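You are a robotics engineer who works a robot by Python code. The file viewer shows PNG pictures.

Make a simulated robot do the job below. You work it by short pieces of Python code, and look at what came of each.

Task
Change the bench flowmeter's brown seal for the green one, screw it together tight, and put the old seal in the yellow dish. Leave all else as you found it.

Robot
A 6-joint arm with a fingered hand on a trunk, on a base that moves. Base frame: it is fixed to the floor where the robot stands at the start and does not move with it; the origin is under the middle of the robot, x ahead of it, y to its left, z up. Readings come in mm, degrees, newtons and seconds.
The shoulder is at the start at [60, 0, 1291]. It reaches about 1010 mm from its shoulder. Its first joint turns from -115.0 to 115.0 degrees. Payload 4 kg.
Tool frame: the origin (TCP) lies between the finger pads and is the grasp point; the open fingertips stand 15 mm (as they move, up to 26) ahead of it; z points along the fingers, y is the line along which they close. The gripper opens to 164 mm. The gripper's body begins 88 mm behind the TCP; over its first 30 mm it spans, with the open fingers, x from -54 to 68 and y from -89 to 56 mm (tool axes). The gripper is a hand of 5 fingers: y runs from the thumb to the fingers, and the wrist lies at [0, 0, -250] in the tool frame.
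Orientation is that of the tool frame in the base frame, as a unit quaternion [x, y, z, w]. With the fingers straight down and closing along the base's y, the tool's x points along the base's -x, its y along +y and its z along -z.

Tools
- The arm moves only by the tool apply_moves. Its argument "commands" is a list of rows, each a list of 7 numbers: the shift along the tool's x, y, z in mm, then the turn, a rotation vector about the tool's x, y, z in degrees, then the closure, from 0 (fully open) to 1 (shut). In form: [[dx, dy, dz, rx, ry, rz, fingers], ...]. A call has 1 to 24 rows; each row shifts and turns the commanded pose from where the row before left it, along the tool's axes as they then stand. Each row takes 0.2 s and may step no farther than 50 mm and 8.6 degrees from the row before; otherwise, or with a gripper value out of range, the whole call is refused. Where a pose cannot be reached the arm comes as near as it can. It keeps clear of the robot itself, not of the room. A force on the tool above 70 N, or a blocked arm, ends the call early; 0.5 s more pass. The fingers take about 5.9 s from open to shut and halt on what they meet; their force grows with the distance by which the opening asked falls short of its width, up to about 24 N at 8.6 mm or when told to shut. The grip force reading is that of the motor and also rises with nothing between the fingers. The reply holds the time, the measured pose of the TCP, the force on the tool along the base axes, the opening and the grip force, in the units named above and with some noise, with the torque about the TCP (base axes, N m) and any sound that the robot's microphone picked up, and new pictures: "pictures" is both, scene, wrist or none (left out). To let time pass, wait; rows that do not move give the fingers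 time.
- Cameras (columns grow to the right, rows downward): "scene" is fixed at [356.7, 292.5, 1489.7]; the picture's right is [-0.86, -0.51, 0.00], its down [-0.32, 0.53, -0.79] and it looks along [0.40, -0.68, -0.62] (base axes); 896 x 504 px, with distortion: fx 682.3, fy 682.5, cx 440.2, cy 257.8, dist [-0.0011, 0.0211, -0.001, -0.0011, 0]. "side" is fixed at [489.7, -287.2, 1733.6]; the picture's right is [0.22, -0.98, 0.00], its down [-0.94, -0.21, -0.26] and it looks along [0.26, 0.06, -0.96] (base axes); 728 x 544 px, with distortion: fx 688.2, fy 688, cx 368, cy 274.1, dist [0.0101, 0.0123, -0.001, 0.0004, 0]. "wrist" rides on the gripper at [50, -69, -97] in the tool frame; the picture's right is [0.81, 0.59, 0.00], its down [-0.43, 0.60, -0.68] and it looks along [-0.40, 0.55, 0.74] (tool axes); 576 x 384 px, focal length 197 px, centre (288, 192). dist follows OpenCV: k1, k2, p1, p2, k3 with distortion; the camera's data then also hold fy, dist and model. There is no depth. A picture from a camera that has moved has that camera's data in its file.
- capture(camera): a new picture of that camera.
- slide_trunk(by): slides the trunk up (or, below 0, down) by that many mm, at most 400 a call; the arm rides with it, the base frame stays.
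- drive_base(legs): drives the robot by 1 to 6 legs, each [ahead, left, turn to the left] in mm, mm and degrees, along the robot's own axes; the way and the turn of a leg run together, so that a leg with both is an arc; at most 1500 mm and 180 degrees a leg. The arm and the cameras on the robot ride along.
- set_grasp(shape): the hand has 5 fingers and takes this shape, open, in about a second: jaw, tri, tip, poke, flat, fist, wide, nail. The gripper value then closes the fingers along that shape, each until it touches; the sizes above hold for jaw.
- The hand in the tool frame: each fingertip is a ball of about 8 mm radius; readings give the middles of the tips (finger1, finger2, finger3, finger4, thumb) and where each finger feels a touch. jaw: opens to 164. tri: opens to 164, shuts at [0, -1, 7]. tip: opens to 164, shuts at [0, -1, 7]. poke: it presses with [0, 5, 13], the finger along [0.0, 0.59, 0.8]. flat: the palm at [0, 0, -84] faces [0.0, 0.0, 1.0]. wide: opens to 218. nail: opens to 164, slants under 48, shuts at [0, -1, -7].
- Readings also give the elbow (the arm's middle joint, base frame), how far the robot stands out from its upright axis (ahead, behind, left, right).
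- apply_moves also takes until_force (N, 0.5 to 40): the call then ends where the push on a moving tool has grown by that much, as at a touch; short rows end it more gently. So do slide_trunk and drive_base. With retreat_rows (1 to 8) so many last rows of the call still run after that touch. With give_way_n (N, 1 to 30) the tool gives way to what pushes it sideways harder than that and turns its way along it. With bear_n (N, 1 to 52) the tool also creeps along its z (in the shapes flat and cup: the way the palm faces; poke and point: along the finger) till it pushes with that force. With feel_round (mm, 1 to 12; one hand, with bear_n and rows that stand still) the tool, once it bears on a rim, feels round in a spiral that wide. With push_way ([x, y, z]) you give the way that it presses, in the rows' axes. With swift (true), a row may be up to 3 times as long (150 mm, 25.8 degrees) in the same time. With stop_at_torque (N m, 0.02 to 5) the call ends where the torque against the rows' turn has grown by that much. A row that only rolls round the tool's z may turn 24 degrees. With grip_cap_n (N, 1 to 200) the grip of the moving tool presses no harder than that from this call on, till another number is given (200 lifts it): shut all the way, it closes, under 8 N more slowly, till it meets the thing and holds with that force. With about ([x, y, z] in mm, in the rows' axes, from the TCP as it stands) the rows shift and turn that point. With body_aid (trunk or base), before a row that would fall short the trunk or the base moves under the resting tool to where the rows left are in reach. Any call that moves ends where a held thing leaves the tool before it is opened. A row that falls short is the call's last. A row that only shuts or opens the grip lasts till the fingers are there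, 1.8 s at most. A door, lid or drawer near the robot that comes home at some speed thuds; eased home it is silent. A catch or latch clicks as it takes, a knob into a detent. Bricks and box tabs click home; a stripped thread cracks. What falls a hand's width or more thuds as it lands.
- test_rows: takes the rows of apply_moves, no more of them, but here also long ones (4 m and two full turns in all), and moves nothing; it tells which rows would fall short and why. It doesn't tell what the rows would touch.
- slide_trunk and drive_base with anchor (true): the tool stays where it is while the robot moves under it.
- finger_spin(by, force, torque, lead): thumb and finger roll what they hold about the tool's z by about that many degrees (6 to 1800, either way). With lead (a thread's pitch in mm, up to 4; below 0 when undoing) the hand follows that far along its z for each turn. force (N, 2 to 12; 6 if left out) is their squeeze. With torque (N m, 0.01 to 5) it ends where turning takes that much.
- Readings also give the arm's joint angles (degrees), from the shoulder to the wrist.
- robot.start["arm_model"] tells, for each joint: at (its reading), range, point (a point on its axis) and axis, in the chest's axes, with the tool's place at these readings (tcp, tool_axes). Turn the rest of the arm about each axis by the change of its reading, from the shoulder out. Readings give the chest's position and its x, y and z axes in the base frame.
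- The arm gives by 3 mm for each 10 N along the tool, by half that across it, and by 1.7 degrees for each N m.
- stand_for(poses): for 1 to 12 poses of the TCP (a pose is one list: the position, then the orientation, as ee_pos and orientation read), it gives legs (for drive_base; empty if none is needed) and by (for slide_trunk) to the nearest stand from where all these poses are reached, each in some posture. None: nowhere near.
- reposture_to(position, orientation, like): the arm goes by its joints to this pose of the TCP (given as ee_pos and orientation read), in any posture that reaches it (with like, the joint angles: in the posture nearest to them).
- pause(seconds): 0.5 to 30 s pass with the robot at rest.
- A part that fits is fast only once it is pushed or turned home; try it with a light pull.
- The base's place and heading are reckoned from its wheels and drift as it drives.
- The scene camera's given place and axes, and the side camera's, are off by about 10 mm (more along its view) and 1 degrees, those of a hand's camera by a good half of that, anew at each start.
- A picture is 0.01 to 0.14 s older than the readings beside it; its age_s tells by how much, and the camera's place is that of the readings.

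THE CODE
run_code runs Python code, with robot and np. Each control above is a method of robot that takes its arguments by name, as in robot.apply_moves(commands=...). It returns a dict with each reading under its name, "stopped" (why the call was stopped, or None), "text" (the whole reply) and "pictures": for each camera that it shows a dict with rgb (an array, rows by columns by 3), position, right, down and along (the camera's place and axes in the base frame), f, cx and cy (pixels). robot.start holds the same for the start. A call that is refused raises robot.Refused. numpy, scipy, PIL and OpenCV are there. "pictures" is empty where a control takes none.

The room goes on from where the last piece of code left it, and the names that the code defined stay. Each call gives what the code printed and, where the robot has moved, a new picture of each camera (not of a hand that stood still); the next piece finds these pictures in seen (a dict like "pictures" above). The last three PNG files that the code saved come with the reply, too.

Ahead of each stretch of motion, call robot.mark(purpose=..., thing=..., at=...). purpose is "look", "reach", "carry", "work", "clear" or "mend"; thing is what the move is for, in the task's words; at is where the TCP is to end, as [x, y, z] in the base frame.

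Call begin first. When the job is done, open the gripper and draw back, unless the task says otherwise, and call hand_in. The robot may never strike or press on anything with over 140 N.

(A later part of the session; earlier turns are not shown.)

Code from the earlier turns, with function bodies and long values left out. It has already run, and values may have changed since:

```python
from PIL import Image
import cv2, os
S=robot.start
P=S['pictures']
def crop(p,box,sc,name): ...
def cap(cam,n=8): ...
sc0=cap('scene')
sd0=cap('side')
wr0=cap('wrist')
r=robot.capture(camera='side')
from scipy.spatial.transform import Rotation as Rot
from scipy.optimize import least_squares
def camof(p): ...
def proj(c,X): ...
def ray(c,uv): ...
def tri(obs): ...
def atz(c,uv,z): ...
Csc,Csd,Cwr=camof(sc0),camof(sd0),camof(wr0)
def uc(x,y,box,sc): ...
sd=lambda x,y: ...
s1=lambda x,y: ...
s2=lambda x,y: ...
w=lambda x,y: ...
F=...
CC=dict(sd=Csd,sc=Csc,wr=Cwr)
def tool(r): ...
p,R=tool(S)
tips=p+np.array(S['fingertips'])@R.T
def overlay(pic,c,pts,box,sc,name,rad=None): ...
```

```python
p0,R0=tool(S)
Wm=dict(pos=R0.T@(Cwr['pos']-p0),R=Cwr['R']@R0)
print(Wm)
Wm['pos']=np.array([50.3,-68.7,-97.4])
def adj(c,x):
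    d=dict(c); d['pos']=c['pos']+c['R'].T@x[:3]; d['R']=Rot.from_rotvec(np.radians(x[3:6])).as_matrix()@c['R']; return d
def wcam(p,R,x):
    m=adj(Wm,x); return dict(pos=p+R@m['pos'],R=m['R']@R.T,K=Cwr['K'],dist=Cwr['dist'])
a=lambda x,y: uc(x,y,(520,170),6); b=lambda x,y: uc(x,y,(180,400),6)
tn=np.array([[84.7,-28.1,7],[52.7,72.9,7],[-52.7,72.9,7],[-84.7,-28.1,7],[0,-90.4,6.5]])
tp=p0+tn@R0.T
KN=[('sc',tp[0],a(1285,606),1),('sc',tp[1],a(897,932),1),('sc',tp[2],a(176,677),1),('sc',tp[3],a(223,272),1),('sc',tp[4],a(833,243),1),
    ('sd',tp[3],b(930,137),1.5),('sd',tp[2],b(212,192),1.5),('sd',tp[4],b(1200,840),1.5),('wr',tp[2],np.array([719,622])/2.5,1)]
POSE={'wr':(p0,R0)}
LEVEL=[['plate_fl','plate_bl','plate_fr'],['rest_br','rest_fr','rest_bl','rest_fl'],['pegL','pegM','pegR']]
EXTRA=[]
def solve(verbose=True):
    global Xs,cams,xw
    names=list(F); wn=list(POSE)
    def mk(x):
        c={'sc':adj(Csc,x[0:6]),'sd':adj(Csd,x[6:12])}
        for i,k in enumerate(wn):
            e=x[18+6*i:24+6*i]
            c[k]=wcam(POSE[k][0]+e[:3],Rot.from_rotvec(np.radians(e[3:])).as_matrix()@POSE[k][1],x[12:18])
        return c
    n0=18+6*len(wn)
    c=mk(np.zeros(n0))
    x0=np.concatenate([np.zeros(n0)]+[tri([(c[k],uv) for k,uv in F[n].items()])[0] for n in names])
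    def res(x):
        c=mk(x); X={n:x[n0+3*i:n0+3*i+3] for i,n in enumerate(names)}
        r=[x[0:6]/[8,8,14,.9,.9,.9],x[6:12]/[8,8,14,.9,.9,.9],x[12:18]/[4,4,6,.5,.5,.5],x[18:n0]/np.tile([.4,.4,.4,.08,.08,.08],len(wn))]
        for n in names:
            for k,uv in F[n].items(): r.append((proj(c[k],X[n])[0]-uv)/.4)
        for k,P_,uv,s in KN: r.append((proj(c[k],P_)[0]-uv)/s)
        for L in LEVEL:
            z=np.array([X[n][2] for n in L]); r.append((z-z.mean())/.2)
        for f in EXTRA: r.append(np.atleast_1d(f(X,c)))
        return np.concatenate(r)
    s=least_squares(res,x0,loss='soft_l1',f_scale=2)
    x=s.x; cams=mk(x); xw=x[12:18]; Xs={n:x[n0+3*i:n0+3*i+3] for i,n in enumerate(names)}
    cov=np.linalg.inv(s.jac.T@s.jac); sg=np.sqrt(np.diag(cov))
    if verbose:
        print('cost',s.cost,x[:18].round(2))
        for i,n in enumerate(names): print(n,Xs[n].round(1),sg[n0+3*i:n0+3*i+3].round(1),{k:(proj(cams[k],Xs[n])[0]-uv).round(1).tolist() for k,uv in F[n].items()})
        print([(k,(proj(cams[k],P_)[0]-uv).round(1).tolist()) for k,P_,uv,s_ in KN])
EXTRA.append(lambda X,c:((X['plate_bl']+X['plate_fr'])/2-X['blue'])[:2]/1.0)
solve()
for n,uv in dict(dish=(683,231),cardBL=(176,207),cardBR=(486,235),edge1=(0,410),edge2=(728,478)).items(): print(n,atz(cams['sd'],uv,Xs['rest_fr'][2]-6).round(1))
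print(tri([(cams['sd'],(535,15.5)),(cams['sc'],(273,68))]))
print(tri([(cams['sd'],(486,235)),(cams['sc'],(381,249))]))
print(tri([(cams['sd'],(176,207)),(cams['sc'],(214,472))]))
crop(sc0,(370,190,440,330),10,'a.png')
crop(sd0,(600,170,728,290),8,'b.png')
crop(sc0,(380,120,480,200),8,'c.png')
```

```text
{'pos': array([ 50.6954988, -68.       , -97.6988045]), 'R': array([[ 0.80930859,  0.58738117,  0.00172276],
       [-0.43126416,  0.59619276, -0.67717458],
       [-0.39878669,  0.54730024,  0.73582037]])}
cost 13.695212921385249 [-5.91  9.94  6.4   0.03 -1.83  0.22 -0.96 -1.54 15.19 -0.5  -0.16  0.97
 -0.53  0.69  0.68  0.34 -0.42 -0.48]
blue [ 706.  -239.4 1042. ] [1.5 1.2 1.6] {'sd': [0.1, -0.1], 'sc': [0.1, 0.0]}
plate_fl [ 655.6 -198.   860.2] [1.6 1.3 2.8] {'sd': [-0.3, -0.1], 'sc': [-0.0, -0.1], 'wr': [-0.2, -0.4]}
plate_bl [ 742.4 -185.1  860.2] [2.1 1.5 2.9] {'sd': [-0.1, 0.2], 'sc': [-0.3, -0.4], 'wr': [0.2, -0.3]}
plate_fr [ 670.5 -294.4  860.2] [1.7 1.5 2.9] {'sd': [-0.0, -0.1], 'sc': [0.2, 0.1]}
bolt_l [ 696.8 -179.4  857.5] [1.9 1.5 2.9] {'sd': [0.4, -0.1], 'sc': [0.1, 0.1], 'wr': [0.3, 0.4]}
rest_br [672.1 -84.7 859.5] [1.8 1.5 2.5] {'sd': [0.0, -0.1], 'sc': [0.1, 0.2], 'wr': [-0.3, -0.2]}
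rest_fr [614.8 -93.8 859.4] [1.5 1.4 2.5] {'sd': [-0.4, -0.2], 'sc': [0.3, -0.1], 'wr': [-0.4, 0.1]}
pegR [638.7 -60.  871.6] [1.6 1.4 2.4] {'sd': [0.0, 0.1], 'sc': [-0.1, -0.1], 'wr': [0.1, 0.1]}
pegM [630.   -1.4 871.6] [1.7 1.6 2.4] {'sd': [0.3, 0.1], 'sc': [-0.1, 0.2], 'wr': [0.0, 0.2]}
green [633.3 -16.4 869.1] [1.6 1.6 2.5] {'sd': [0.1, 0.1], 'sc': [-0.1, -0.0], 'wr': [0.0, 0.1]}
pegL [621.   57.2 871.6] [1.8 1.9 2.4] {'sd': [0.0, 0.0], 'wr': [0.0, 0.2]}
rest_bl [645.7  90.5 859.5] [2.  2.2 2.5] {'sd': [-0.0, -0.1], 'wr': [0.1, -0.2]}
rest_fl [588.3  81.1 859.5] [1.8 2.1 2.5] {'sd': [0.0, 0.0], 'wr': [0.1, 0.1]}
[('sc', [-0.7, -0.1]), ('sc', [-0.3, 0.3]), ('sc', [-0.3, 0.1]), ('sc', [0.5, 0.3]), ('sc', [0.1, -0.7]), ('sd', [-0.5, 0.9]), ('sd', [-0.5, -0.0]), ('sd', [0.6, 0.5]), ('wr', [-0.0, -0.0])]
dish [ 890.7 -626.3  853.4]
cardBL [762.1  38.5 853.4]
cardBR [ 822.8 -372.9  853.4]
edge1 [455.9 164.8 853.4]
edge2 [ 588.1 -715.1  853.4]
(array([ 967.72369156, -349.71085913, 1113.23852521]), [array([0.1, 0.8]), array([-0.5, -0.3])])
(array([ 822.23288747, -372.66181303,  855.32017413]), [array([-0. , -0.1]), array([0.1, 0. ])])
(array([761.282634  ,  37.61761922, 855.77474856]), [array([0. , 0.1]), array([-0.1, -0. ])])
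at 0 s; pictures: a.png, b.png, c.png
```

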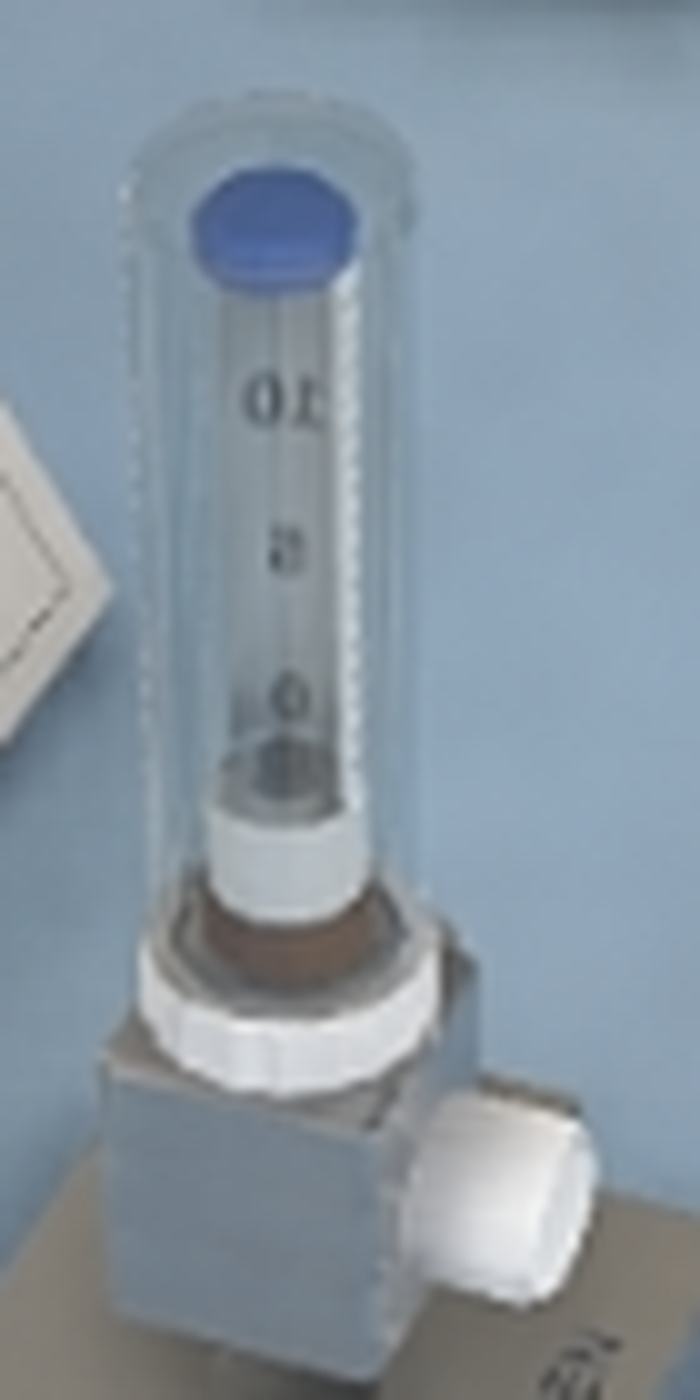

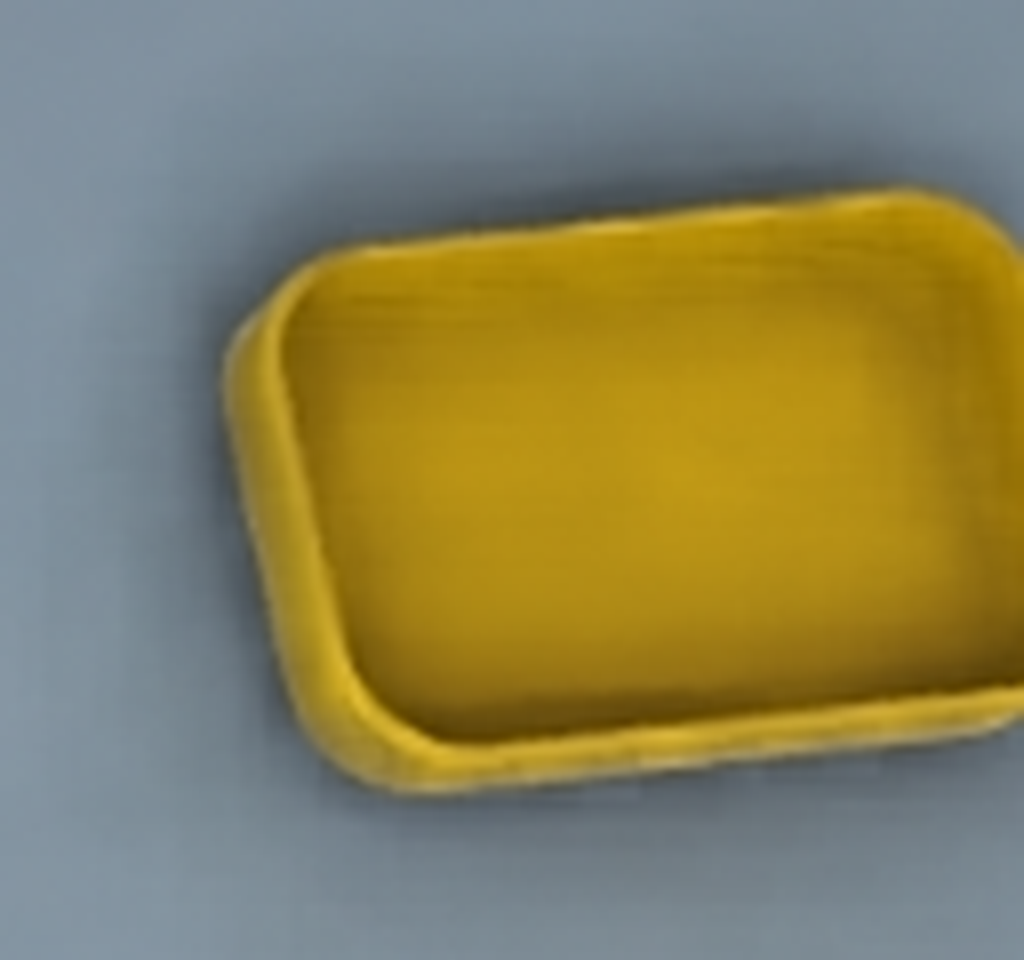

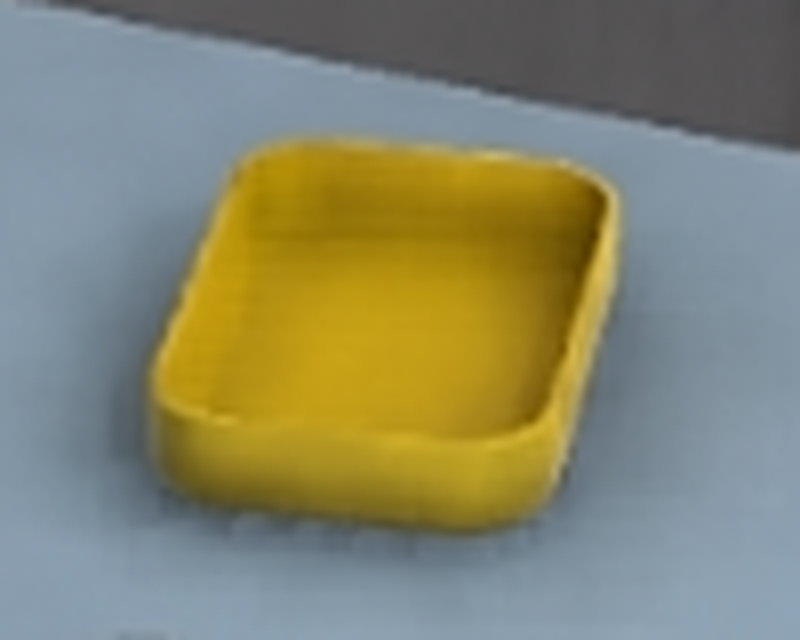

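```python
AX=Xs['blue'][:2].copy()
c=cams['sc']
def z_on(c,uv,xy,r=0):
    # height at which pixel ray passes the near side (r>0) of a vertical cylinder
    d=ray(c,uv); h=np.linalg.norm(xy-c['pos'][:2])-r
    return c['pos'][2]+d[2]/np.linalg.norm(d[:2])*h
def wid(c,u1,u2,xy):
    d1,d2=ray(c,u1),ray(c,u2); h=np.linalg.norm(xy-c['pos'][:2]); dm=(d1+d2)/2
    return np.linalg.norm(d1-d2)*h/np.linalg.norm(dm[:2])
g=lambda x,y: uc(x,y,(370,190),10)
print('cover dia',wid(c,g(124,200),g(420,200),AX),'blue',wid(c,g(193,228),g(358,228),AX),'foot',wid(c,g(209,850),g(369,850),AX),'seal',wid(c,g(200,920),g(380,920),AX),'ring',wid(c,g(139,970),g(441,970),AX))
print('cover top',z_on(c,g(272,90),AX,-15),'blue top',z_on(c,g(275,166),AX,-9.5),'blue bot',z_on(c,g(275,295),AX,9.5))
print('foot top',z_on(c,g(288,822),AX,9.5),'foot bot',z_on(c,g(288,922),AX,9.5),'seal bot',z_on(c,g(288,988),AX,11),'ring top',z_on(c,g(288,1020),AX,18),'ring bot',z_on(c,g(288,1095),AX,18))
G=Xs['green'][:2]
print('green',wid(c,s2(437,700),s2(648,690),G),wid(c,s2(503,693),s2(580,693),G),z_on(c,s2(545,783),G,10.5),z_on(c,s2(548,826),G,10.5))
G=Xs['pegR'][:2]
print('peg',wid(c,s2(711,350),s2(768,350),G),z_on(c,s2(741,430),G,3))
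G=Xs['rest_fr'][:2]
print('table',z_on(c,s2(1100,330),G,0), z_on(c,s1(521,1128),Xs['plate_fl'][:2],0))
print('dish rim centre',tri([(cams['sd'],uc(690,465,(600,170),8)),(cams['sc'],uc(392,285,(380,120),8))]))
def Rdown(yaw):  # yaw = rotation about base z from start orientation
    return Rot.from_euler('z',yaw,degrees=True).as_matrix()@np.diag([-1.,1,-1])
def q(R): return Rot.from_matrix(R).as_quat().tolist()
for P_ in [[706,-240,1040],[706,-240,1170],[706,-240,945],[633,-16,872],[621,57,970],[888,-622,885],[888,-622,960]]:
    r=robot.stand_for(poses=[P_+q(Rdown(0))]); print(P_,r['text'])
r=robot.stand_for(poses=[P_+q(Rdown(0)) for P_ in [[706,-240,1040],[706,-240,1170],[706,-240,945],[633,-16,872],[621,57,970],[888,-622,885],[888,-622,960]]]); print(r['text'])
```

```text
cover dia 33.2051977601711 blue 18.567809572181492 foot 19.329751074629844 seal 21.927331169150115 ring 37.00917834168231
cover top 1049.1999181864066 blue top 1042.5162249350303 blue bot 1037.9651123557503
foot top 961.605903803036 foot bot 946.0410548934025 seal bot 936.8598679917582 ring top 937.8381725496648 ring bot 925.8003458054429
green 21.265780553680994 7.765310371097074 868.9372423663705 861.4288620526249
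peg 6.024601278152411 861.0761483834793
table 851.2540921001128 851.7170989001282
dish rim centre (array([ 885.03361539, -621.77886991,  874.58352016]), [array([0.1, 0.7]), array([-0.5, -0.2])])
[706, -240, 1040] legs: [[75.0, -75.0, 0.0]]
by: 0.0
[706, -240, 1170] legs: [[75.0, -75.0, 0.0]]
by: 0.0
[706, -240, 945] legs: [[75.0, -75.0, 0.0]]
by: 0.0
[633, -16, 872] legs: []
by: 0.0
[621, 57, 970] legs: []
by: 0.0
[888, -622, 885] legs: [[300.0, -375.0, 0.0]]
by: 0.0
[888, -622, 960] legs: [[375.0, -225.0, 0.0]]
by: 0.0
legs: [[300.0, -375.0, 0.0]]
by: 0.0
at 0 s; pictures: scene, wrist, side
```

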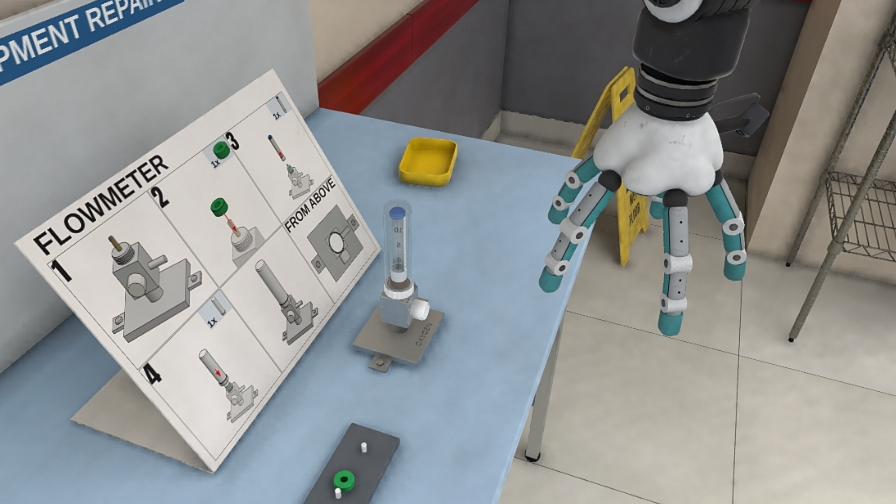

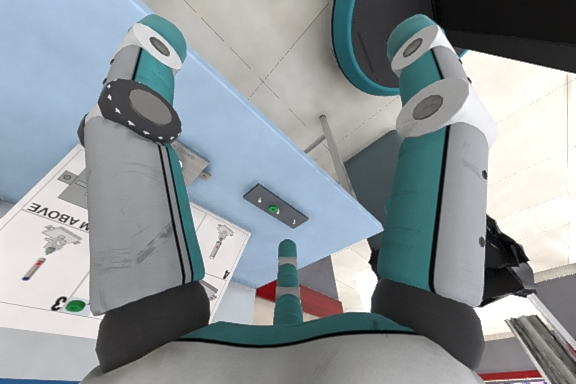

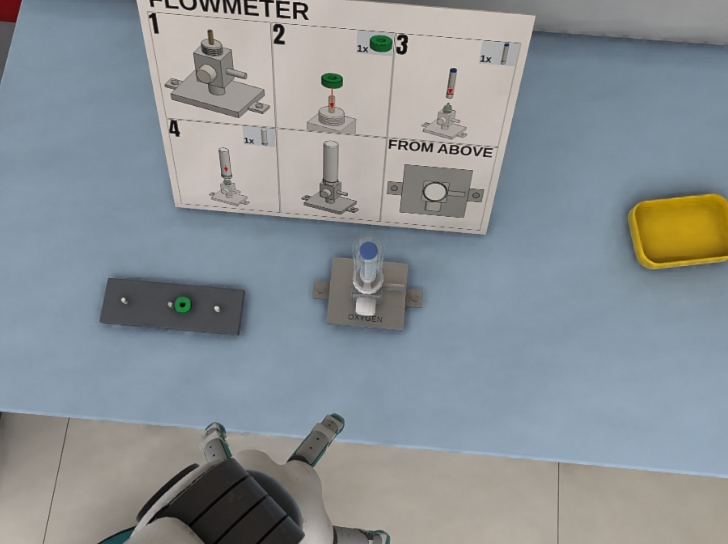

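```python
for n,uv in dict(leg=(533,458),shelf=(793,340),shelf2=(788,265),sign=(624,265),bl=(500,503),br=(895,503)).items(): print(n,atz(cams['sc'],uv,0).round(0))
print('leg L',atz(cams['wr'],(322,116),0).round(0))
for uv in [(335,20),(340,60),(360,88),(390,95)]: X=atz(cams['wr'],uv,150); print('base',X.round(0),np.hypot(*X[:2]))
th=np.radians(np.arange(0,360,3))
pts=np.c_[190+308*np.cos(th),-380+308*np.sin(th),0*th]
overlay(wr0,cams['wr'],pts,(0,0,576,384),2,'a.png')
overlay(sd0,cams['sd'],pts,(0,0,728,544),1.3,'b.png')
print(proj(cams['sc'],pts[::10]).round(0))
```

```text
leg [ 641. -756.    0.]
shelf [  115. -1560.     0.]
shelf2 [  180. -1951.     0.]
sign [  681. -1651.     0.]
bl [ 659. -598.    0.]
br [ -175. -1085.     0.]
leg L [494. 227.   0.]
base [ 248. -148.  150.] 288.4880306246574
base [291. -12. 150.] 291.64564586790283
base [263. 151. 150.] 303.6107944194172
base [154. 272. 150.] 311.9782163645288
[[525. 619.]
 [512. 702.]
 [545. 804.]
 [625. 896.]
 [731. 936.]
 [818. 899.]
 [852. 807.]
 [831. 704.]
 [777. 619.]
 [706. 566.]
 [634. 549.]
 [570. 566.]]
at 0 s; pictures: a.png, b.png
```

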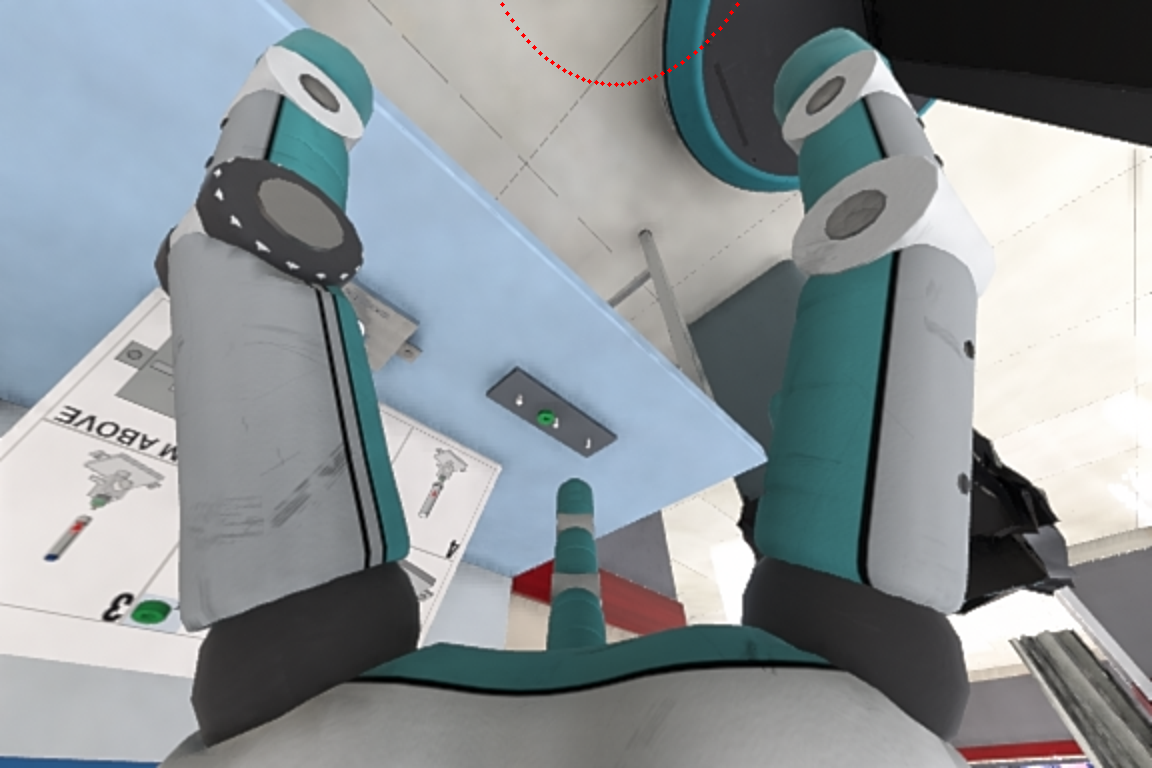

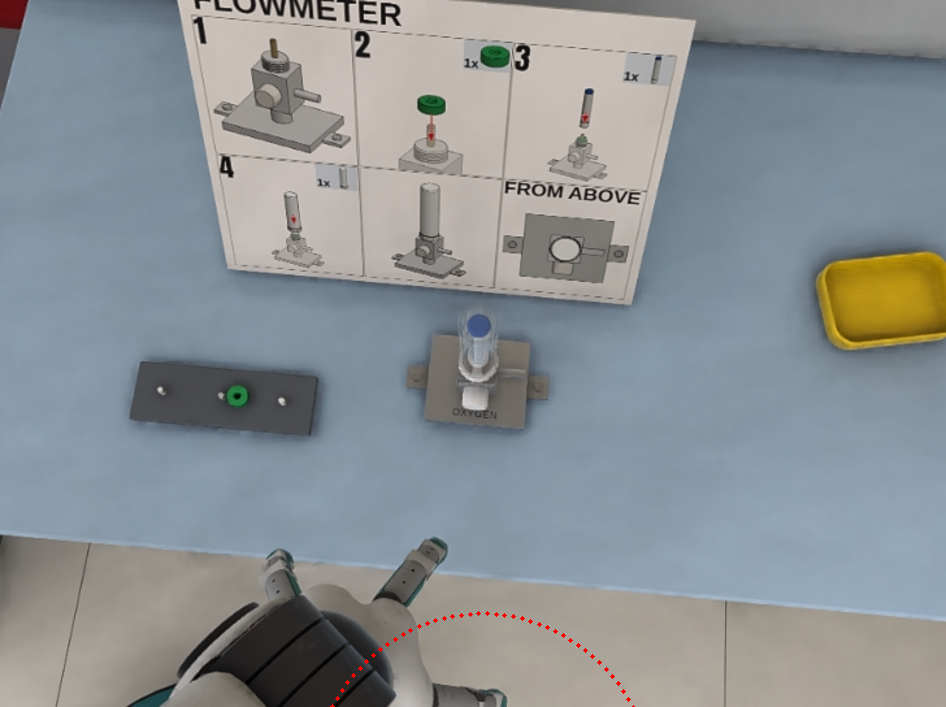

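```python
def show(r):
    p,R=tool(r)
    yaw=np.degrees(np.arctan2(-R[0,1],R[1,1]))
    print('t',r['t'],'p',p,'yaw %.1f'%yaw,'z',R[:,2].round(4),'F',r['wrist_force'],'T',r['torque'],'gap',r['finger_gap'],'grip',r['grasp_force'],'j7',r['joint angles'][6],'stop:',r['stopped'])
T=30.
v=Rot.from_euler('z',-T/2,degrees=True).apply([190,-380,0])/np.sinc(T/360)
robot.mark(purpose='reach',thing='flowmeter cover',at=[682,-353,1101])
r=robot.drive_base(legs=[[float(v[0]),float(v[1]),T]])
print(r['text'])
print({a_:b_ for a_,b_ in r['pictures']['scene'].items() if a_!='rgb'})
```

```text
t: 2.5
ee_pos: [685.5, -357.8, 1101.2]
orientation: [-0.256, 0.967, 0.001, -0.001]
wrist_force: [1.0, -0.1, 0.1]
torque: [0.02, 0.02, -0.02]
finger_gap: 164.1
grasp_force: 0.0
shape: jaw
fingertips: [[84.6, -28.0, 6.8], [52.6, 73.1, 6.7], [-52.8, 72.6, 7.1], [-84.8, -28.3, 7.2], [-0.2, -90.6, 6.1]]
joint angles: [30.4, 16.0, 0.0, 120.7, -0.1, 43.3, -120.3]
elbow: [377.7, -352.4, 1617.4]
trunk travel left (down, up): [-819.0, 171.0]
robot x, y, heading: [191.6, -380.1, 29.8]
stands out: [538.0, 322.0, 308.0, 324.0]
chest position: [192.7, -383.7, 1290.8]
chest axes: [[0.8681, 0.4964, -0.0015], [-0.4964, 0.8681, 0.0018], [0.0022, -0.0009, 1.0]]
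{'position': array([ 356.7,  292.5, 1489.7]), 'right': array([-0.8604, -0.5096,  0.    ]), 'down': array([-0.3152,  0.5322, -0.7858]), 'along': array([ 0.4004, -0.6761, -0.6185]), 'f': 682.3, 'cx': 440.2, 'cy': 257.8, 'fy': 682.5, 'dist': array([-0.0011,  0.0211, -0.001 , -0.0011,  0.    ]), 'model': 'radial', 'age_s': 0.049}
at 2 s; pictures: scene, wrist, side
```

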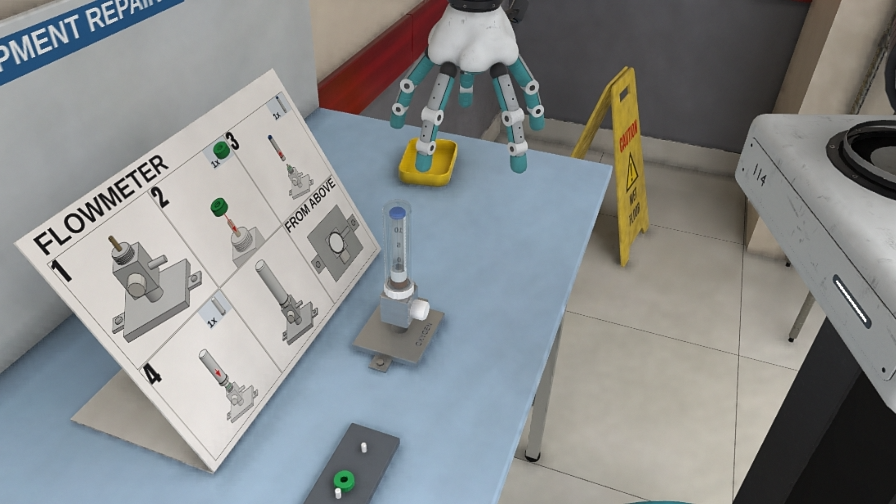

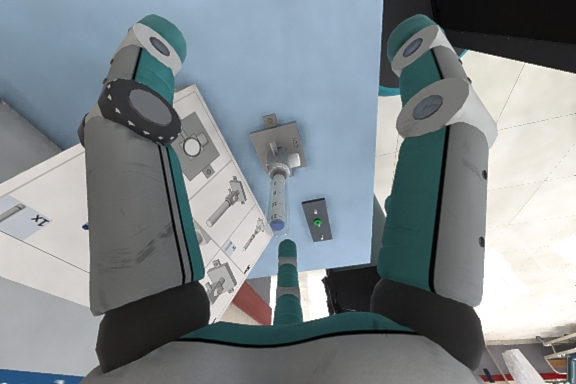

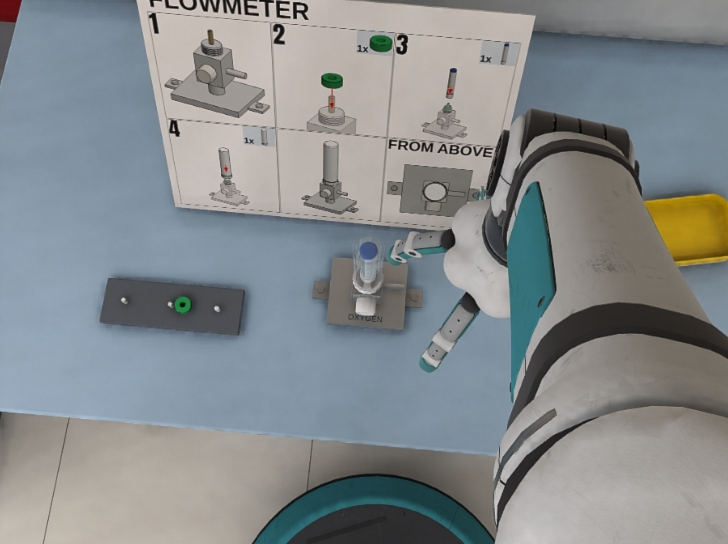

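```python
r1=r; p1,R1=tool(r1)
sc1=cap('scene'); sd1=cap('side'); wr1=cap('wrist')
tp1=p1+tn@R1.T
overlay(sc1,cams['sc'],tp1,(380,70,560,190),8,'a.png',8)
overlay(sd1,cams['sd'],tp1,(370,220,490,390),6,'b.png',8)
cw1=wcam(p1,R1,xw)
overlay(wr1,cw1,np.array(list(Xs.values())),(235,105,345,250),9,'c.png')
print(camof(wr1)['pos'],camof(wr1)['R']@R1)
```

```text
[ 675.3 -441.8 1199.2] [[ 8.10725233e-01  5.85426778e-01  2.91736220e-04]
 [-4.31008535e-01  5.97217020e-01 -6.76434383e-01]
 [-3.96177031e-01  5.48276682e-01  7.36502845e-01]]
at 2 s; pictures: a.png, b.png, c.png
```

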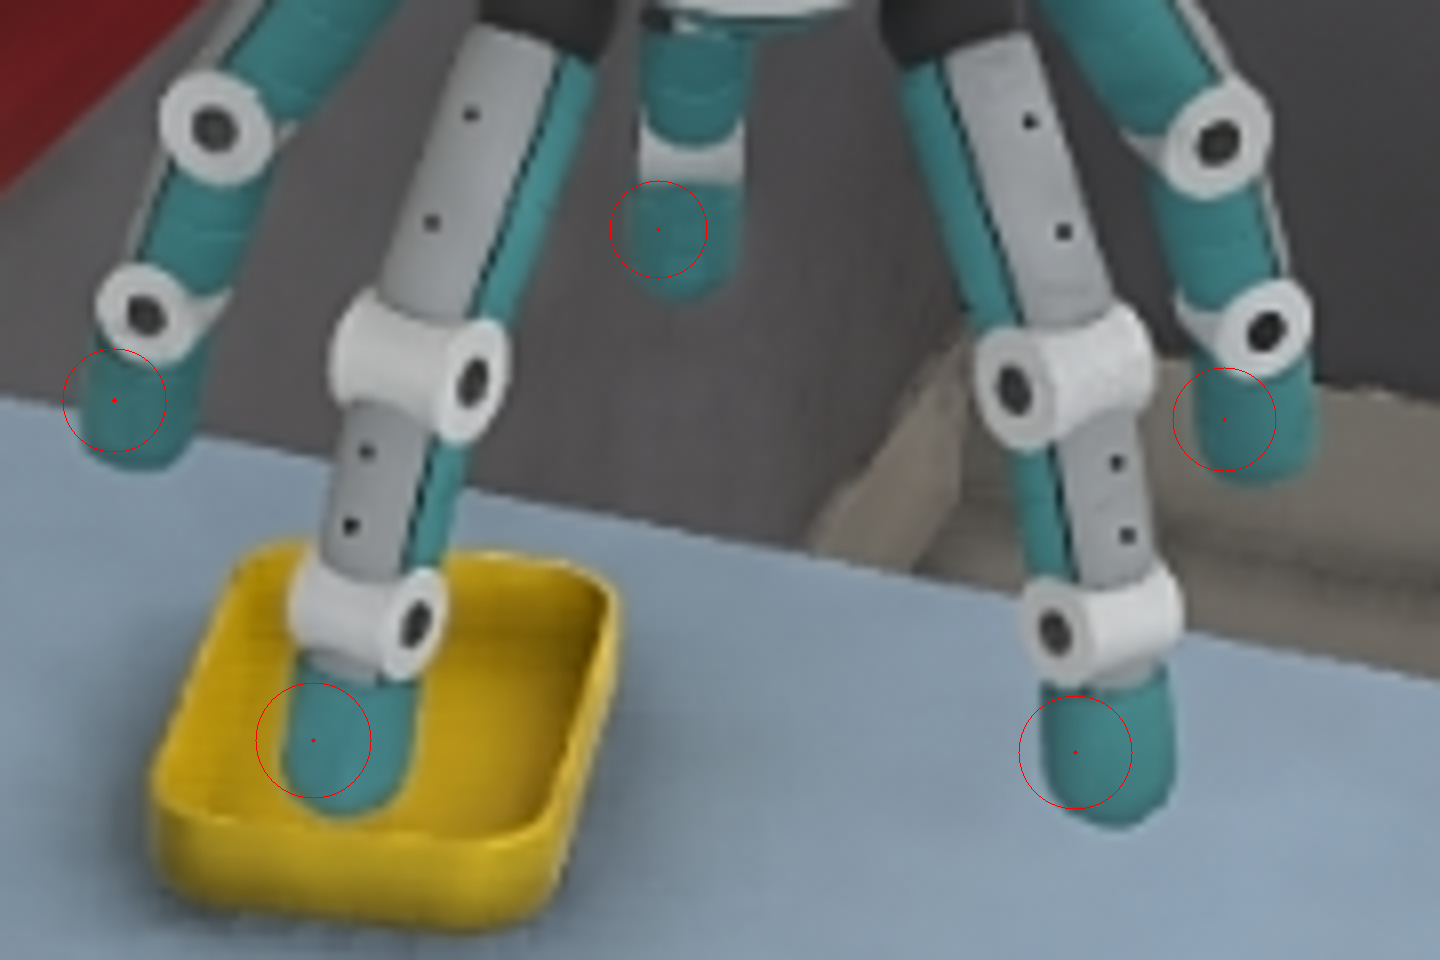

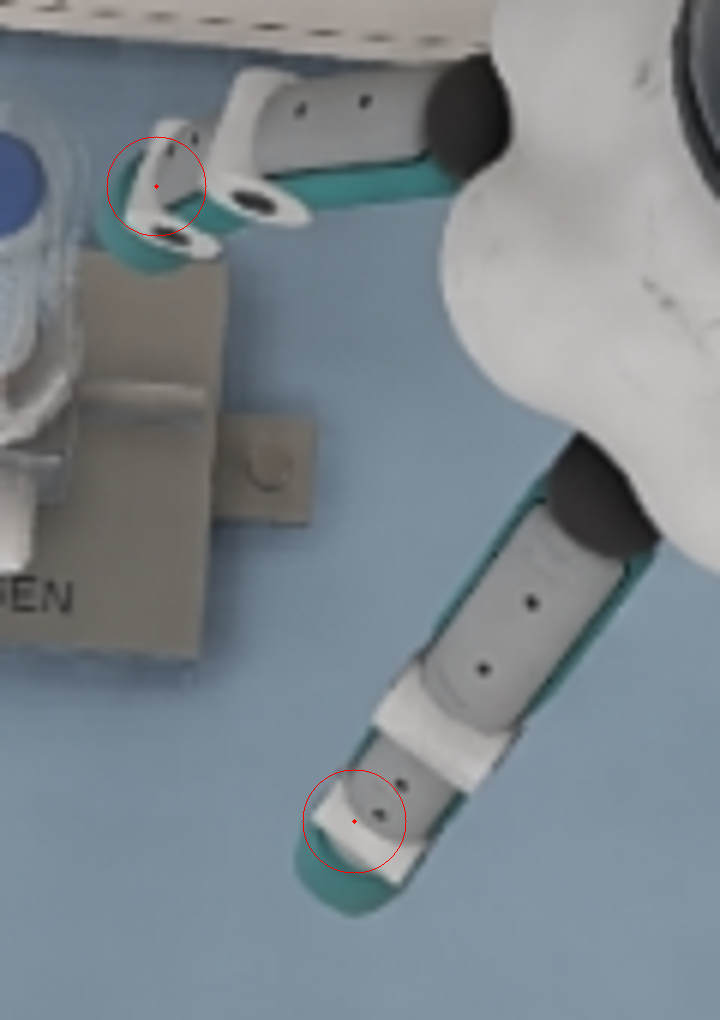

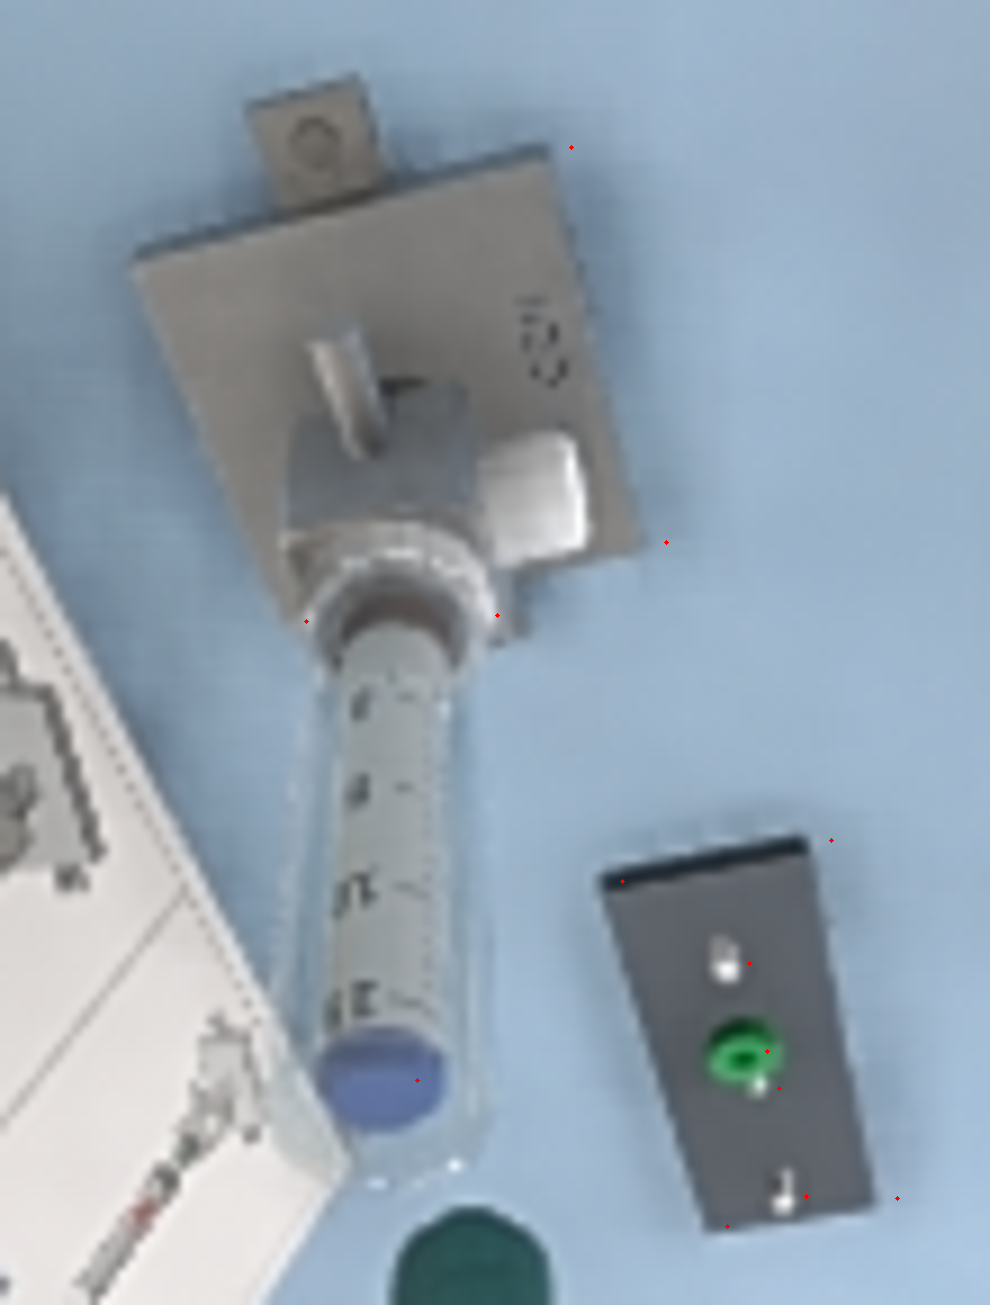

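```python
a1=lambda x,y: uc(x,y,(380,70),8); b1=lambda x,y: uc(x,y,(370,220),6); w1=lambda x,y: uc(x,y,(235,105),9)
KN=[('sc','wr',tn[0],a(1285,606),1),('sc','wr',tn[1],a(897,932),1),('sc','wr',tn[2],a(176,677),1),('sc','wr',tn[3],a(223,272),1),('sc','wr',tn[4],a(833,243),1),
    ('sd','wr',tn[3],b(930,137),1.5),('sd','wr',tn[2],b(212,192),1.5),('sd','wr',tn[4],b(1200,840),1.5),('wr','wr',tn[2],np.array([719,622])/2.5,1),
    ('sc','w1',tn[0],a1(1254,432),.8),('sc','w1',tn[1],a1(1112,765),.8),('sc','w1',tn[2],a1(345,755),.8),('sc','w1',tn[3],a1(137,417),.8),('sc','w1',tn[4],a1(686,248),.8),
    ('sd','w1',tn[2],b1(158,215),1),('sd','w1',tn[1],b1(354,854),1)]
POSE['w1']=(p1,R1)
for n,uv in dict(blue=(381,1088),plate_fr=(549,157),plate_fl=(642,549),rest_br=(600,889),rest_fr=(810,850),pegR=(726,969),green=(744,1058),pegL=(783,1203),rest_bl=(707,1233),rest_fl=(877,1207)).items(): F[n]['w1']=w1(*uv)
F['plate_br']=dict(sd=sd(1431,198),w1=w1(130,267))
F['bolt_r']=dict(sd=sd(1461,347),w1=w1(316,146))
LEVEL=[['plate_fl','plate_bl','plate_fr','plate_br'],['rest_br','rest_fr','rest_bl','rest_fl'],['pegL','pegM','pegR'],['bolt_l','bolt_r']]
def solve(verbose=True):
    global Xs,cams,xw,PO
    names=list(F); wn=list(POSE)
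    def mk(x):
        c={'sc':adj(Csc,x[0:6]),'sd':adj(Csd,x[6:12])}; po={}
        for i,k in enumerate(wn):
            e=x[18+6*i:24+6*i]
            po[k]=(POSE[k][0]+e[:3],Rot.from_rotvec(np.radians(e[3:])).as_matrix()@POSE[k][1])
            c[k]=wcam(*po[k],x[12:18])
        return c,po
    n0=18+6*len(wn)
    c,_=mk(np.zeros(n0))
    sp=np.tile([.4,.4,.4,.08,.08,.08],len(wn)); sp[:6]=[6,6,1,.15,.15,.5]
    x0=np.concatenate([np.zeros(n0)]+[tri([(c[k],uv) for k,uv in F[n].items()])[0] for n in names])
    def res(x):
        c,po=mk(x); X={n:x[n0+3*i:n0+3*i+3] for i,n in enumerate(names)}
        r=[x[0:6]/[8,8,14,.9,.9,.9],x[6:12]/[8,8,14,.9,.9,.9],x[12:18]/[4,4,6,.5,.5,.5],x[18:n0]/sp]
        for n in names:
            for k,uv in F[n].items(): r.append((proj(c[k],X[n])[0]-uv)/.3)
        for k,pk,P_,uv,s in KN: r.append((proj(c[k],po[pk][0]+po[pk][1]@P_)[0]-uv)/s)
        for L in LEVEL:
            z=np.array([X[n][2] for n in L]); r.append((z-z.mean())/.2)
        for f in EXTRA: r.append(np.atleast_1d(f(X,c)))
        return np.concatenate(r)
    s=least_squares(res,x0,loss='soft_l1',f_scale=2)
    x=s.x; cams,PO=mk(x); xw=x[12:18]; Xs={n:x[n0+3*i:n0+3*i+3] for i,n in enumerate(names)}
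    cov=np.linalg.inv(s.jac.T@s.jac); sg=np.sqrt(np.diag(cov))
    if verbose:
        print('cost',s.cost,x[:n0].round(2).reshape(-1,6))
        for i,n in enumerate(names): print(n,Xs[n].round(1),sg[n0+3*i:n0+3*i+3].round(1),{k:(proj(cams[k],Xs[n])[0]-uv).round(1).tolist() for k,uv in F[n].items()})
        print([(k,(proj(cams[k],PO[pk][0]+PO[pk][1]@P_)[0]-uv).round(1).tolist()) for k,pk,P_,uv,s_ in KN])
np.set_printoptions(suppress=True,linewidth=160)
solve()
```

```text
cost 25.264196095481665 [[-12.11   9.54   8.04  -0.1   -1.95   0.08]
 [ -1.    -5.5   16.73  -0.58  -0.21   0.83]
 [ -0.96   1.47   0.94   0.26  -0.51  -0.25]
 [  5.21   0.98   0.38   0.1   -0.    -0.33]
 [ -0.05  -0.03  -0.03  -0.     0.01   0.03]]
blue [ 710.9 -238.9 1043.1] [0.7 0.7 0.8] {'sd': [0.1, -0.2], 'sc': [0.1, 0.1], 'w1': [0.1, 0.1]}
plate_fl [ 661.  -197.5  861.8] [1.  1.  1.4] {'sd': [-0.3, -0.1], 'sc': [-0.0, -0.2], 'wr': [-0.2, -0.4], 'w1': [0.1, 0.2]}
plate_bl [ 747.6 -184.9  861.8] [1.1 1.1 1.4] {'sd': [-0.1, 0.2], 'sc': [-0.3, -0.4], 'wr': [0.2, -0.3]}
plate_fr [ 675.4 -293.7  861.9] [0.9 1.  1.4] {'sd': [-0.0, -0.1], 'sc': [0.1, 0.2], 'w1': [-0.1, -0.1]}
bolt_l [ 702.1 -179.   858.9] [1.1 1.1 1.5] {'sd': [0.4, -0.1], 'sc': [0.1, 0.2], 'wr': [0.3, 0.4]}
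rest_br [677.7 -84.4 861. ] [1.2 1.2 1.5] {'sd': [-0.0, -0.1], 'sc': [0.1, 0.2], 'wr': [-0.3, -0.2], 'w1': [0.0, -0.0]}
rest_fr [620.3 -93.2 860.9] [1.2 1.2 1.4] {'sd': [-0.5, -0.2], 'sc': [0.3, -0.1], 'wr': [-0.3, 0.1], 'w1': [-0.0, -0.2]}
pegR [644.5 -59.6 872.6] [1.2 1.3 1.4] {'sd': [0.1, 0.1], 'sc': [-0.1, -0.1], 'wr': [0.1, 0.0], 'w1': [0.0, 0.1]}
pegM [635.9  -1.1 872.7] [1.4 1.4 1.4] {'sd': [0.3, 0.1], 'sc': [-0.0, 0.2], 'wr': [0.0, 0.2]}
green [639.2 -16.1 870.1] [1.4 1.4 1.5] {'sd': [0.1, 0.1], 'sc': [-0.1, -0.0], 'wr': [0.0, 0.0], 'w1': [0.1, 0.0]}
pegL [627.1  57.5 872.7] [1.6 1.7 1.5] {'sd': [0.0, -0.0], 'wr': [-0.0, 0.2], 'w1': [0.1, -0.0]}
rest_bl [651.7  90.5 861. ] [1.7 1.9 1.5] {'sd': [-0.0, -0.0], 'wr': [0.1, -0.2], 'w1': [-0.1, 0.0]}
rest_fl [594.4  81.2 860.9] [1.7 1.9 1.5] {'sd': [0.0, 0.0], 'wr': [0.0, 0.2], 'w1': [-0.1, -0.1]}
plate_br [ 761.8 -280.5  861.8] [1.1 1.1 1.4] {'sd': [-0.1, -0.1], 'w1': [0.1, -0.3]}
bolt_r [ 721.  -299.   858.9] [1.  1.1 1.5] {'sd': [0.1, 0.2], 'w1': [-0.2, 0.3]}
[('sc', [-0.6, 0.0]), ('sc', [-0.5, -0.0]), ('sc', [-0.5, -0.2]), ('sc', [0.5, 0.4]), ('sc', [0.3, -0.4]), ('sd', [-0.0, 1.1]), ('sd', [-0.2, -0.3]), ('sd', [0.8, 1.0]), ('wr', [-0.1, -0.4]), ('sc', [-0.2, -0.0]), ('sc', [-0.3, 0.1]), ('sc', [0.1, 0.1]), ('sc', [0.6, -0.2]), ('sc', [-0.4, -0.6]), ('sd', [-0.8, 0.4]), ('sd', [-0.1, 0.1])]
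at 2 s; pictures: none, as the robot has not moved
```

```python
AX=np.array([711.1,-239.0])
last=r1; LOG=[]
def yaw_of(r):
    p,R=tool(r); y=np.degrees(np.arctan2(-R[0,1],R[1,1]))
    j=r['joint angles']; y0=r['robot x, y, heading'][2]-j[0]-j[6]-90
    return y+360*np.round((y0-y)/360)
def show(r):
    p,R=tool(r)
    print('t',r['t'],'p',p,'yaw %.1f'%yaw_of(r),'z',R[:2,2].round(4),'F',r['wrist_force'],'T',r['torque'],'gap',r['finger_gap'],'grip',r['grasp_force'],'j7',r['joint angles'][6],'stop:',r['stopped'])
def rows_for(seq,p=None,R=None):
    if p is None: p,R=tool(last)
    rows=[]
    for P_,yaw,g_ in seq:
        Rn=Rdown(yaw) if np.isscalar(yaw) else yaw
        rows.append([*(R.T@(np.array(P_)-p)),*np.degrees(Rot.from_matrix(R.T@Rn).as_rotvec()),g_]); p,R=np.array(P_,float),Rn
    return [[float(x) for x in r_] for r_ in rows]
def run(rows,**k):
    global last
    last=robot.apply_moves(commands=rows,**k); LOG.append(last); show(last)
    for key in last:
        if key not in S: print('  ',key,last[key])
    return last
def ease(n,a=.25):
    t=(np.arange(n)+.5)/n; v=np.minimum(1,np.minimum(t,1-t)/a); return np.cumsum(v)/v.sum()
def clo(gap): return float(np.clip(1-gap/164,0,1))
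def line(P1,y1,g1,n,P0=None,y0=None,g0=None):
    if P0 is None: P0=tool(last)[0]
    if y0 is None: y0=yaw_of(last)
    if g0 is None: g0=g1
    return [(np.array(P0)+(np.array(P1)-P0)*s,y0+(y1-y0)*s,g0+(g1-g0)*(i+1)/n) for i,s in enumerate(ease(n))]
seq=line([*AX,1078],-238,clo(66),20,g0=0)
rows=rows_for(seq)
print(np.abs(rows).max(0)); print(robot.test_rows(commands=rows)['text'])
robot.mark(purpose='reach',thing='flowmeter cover',at=[711,-239,1022])
r=run(rows,swift=True); print(r['text'])
```

```text
[ 8.09680533  8.09217525  1.54666667  0.13877856  0.08359812 17.84374117  0.59756098]
every row is in reach
fingertips at the last pose, as now bent (base frame): [[778.0, -296.0, 1072.0], [675.0, -323.0, 1072.0], [619.0, -233.0, 1072.0], [687.0, -152.0, 1072.0], [785.0, -191.0, 1072.0]]
t 7.5 p [ 709.3 -238.8 1077.9] yaw -237.8 z [-0.0029 -0.0053] F [-0.6, -0.4, 0.1] T [0.0, -0.03, 0.01] gap 65.6 grip 0.1 j7 161.7 stop: None
   joints allow a turn about the tool's z of [10.0, -330.0]
t: 7.5
ee_pos: [709.3, -238.8, 1077.9]
orientation: [0.875, -0.483, 0.0, 0.003]
wrist_force: [-0.6, -0.4, 0.1]
torque: [0.0, -0.03, 0.01]
finger_gap: 65.6
grasp_force: 0.1
shape: jaw
fingertips: [[37.3, -12.1, 5.4], [23.9, 34.5, 6.9], [-24.4, 32.9, 6.2], [-38.1, -12.5, 5.8], [-0.2, -41.4, 6.7]]
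joint angles: [16.1, 23.6, 0.0, 113.7, -0.4, 42.9, 161.7]
elbow: [414.4, -311.0, 1601.3]
joints allow a turn about the tool's z of: [10.0, -330.0]
trunk travel left (down, up): [-819.0, 171.0]
robot x, y, heading: [189.4, -379.9, 29.8]
stands out: [621.0, 322.0, 308.0, 308.0]
chest position: [191.2, -379.0, 1291.0]
chest axes: [[0.8685, 0.4956, -0.0013], [-0.4956, 0.8685, -0.0003], [0.001, 0.001, 1.0]]
at 8 s; pictures: scene, wrist, side
```

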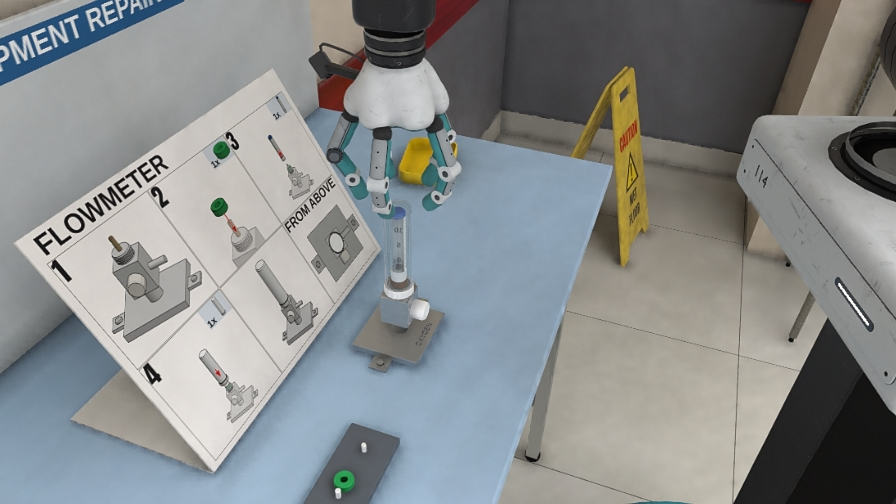

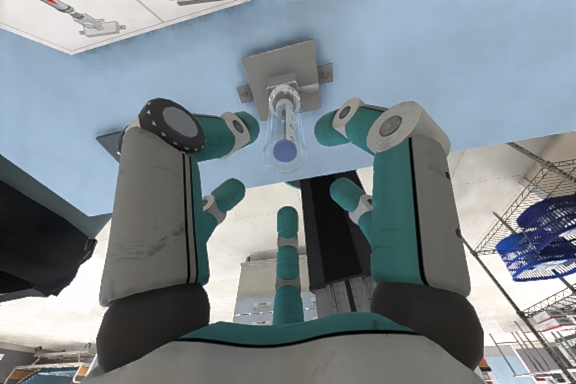

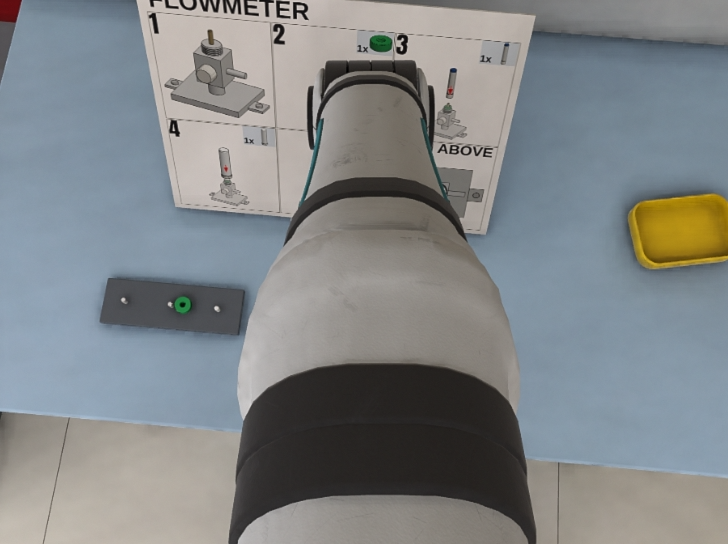

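```python
r2=last; p2,R2=tool(r2)
sc2=cap('scene'); wr2=cap('wrist')
cw2=wcam(p2,R2,xw)
overlay(wr2,cw2,np.array(list(Xs.values())),(225,30,345,180),8,'c.png')
overlay(sc2,cams['sc'],p2+np.array(r2['fingertips'])@R2.T,(310,110,480,240),8,'a.png',8)
for i in range(4):
    rr=robot.capture(camera='wrist'); pp=rr['pictures']['wrist']; print([k for k in rr],pp['position'],pp['along'])
print(camof(wr2)['R']@R2, R2.T@(camof(wr2)['pos']-p2))
print(robot.test_rows(commands=[[0,0,0,0,0,0,.6]]))
print(p2+np.array(r2['fingertips'])@R2.T)
```

```text
['stopped', 'text', 'taken', 'pictures'] [ 793.4 -243.  1175.5] [-0.6783  0.0393 -0.7338]
['stopped', 'text', 'taken', 'pictures'] [ 793.4 -243.  1175.5] [-0.6783  0.0393 -0.7338]
['stopped', 'text', 'taken', 'pictures'] [ 793.4 -243.  1175.5] [-0.6783  0.0393 -0.7338]
['stopped', 'text', 'taken', 'pictures'] [ 793.4 -243.  1175.5] [-0.6783  0.0393 -0.7338]
[[ 0.81027852  0.58604488 -0.00034811]
 [-0.43122874  0.59582388 -0.67752171]
 [-0.39685072  0.5491314   0.73550269]] [ 48.65551129 -68.41103028 -97.8201521 ]
{'stopped': None, 'text': 'every row is in reach\nfingertips at the last pose, as now bent (base frame): [[739.0, -265.0, 1073.0], [693.0, -277.0, 1072.0], [668.0, -236.0, 1073.0], [699.0, -200.0, 1073.0], [743.0, -217.0, 1072.0]]', 'every row is in reach': '', 'fingertips at the last pose, as now bent (base frame)': [[739.0, -265.0, 1073.0], [693.0, -277.0, 1072.0], [668.0, -236.0, 1073.0], [699.0, -200.0, 1073.0], [743.0, -217.0, 1072.0]], 'pictures': {}}
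[[ 739.40076282 -263.94209634 1072.54471576]
 [ 692.82417984 -277.44460174 1071.25078149]
 [ 668.44008327 -235.71868973 1071.80223551]
 [ 699.55597779 -199.93047502 1071.92387591]
 [ 744.20505715 -216.60388198 1070.98195617]]
at 8 s; pictures: scene, wrist, side, c.png, a.png
```

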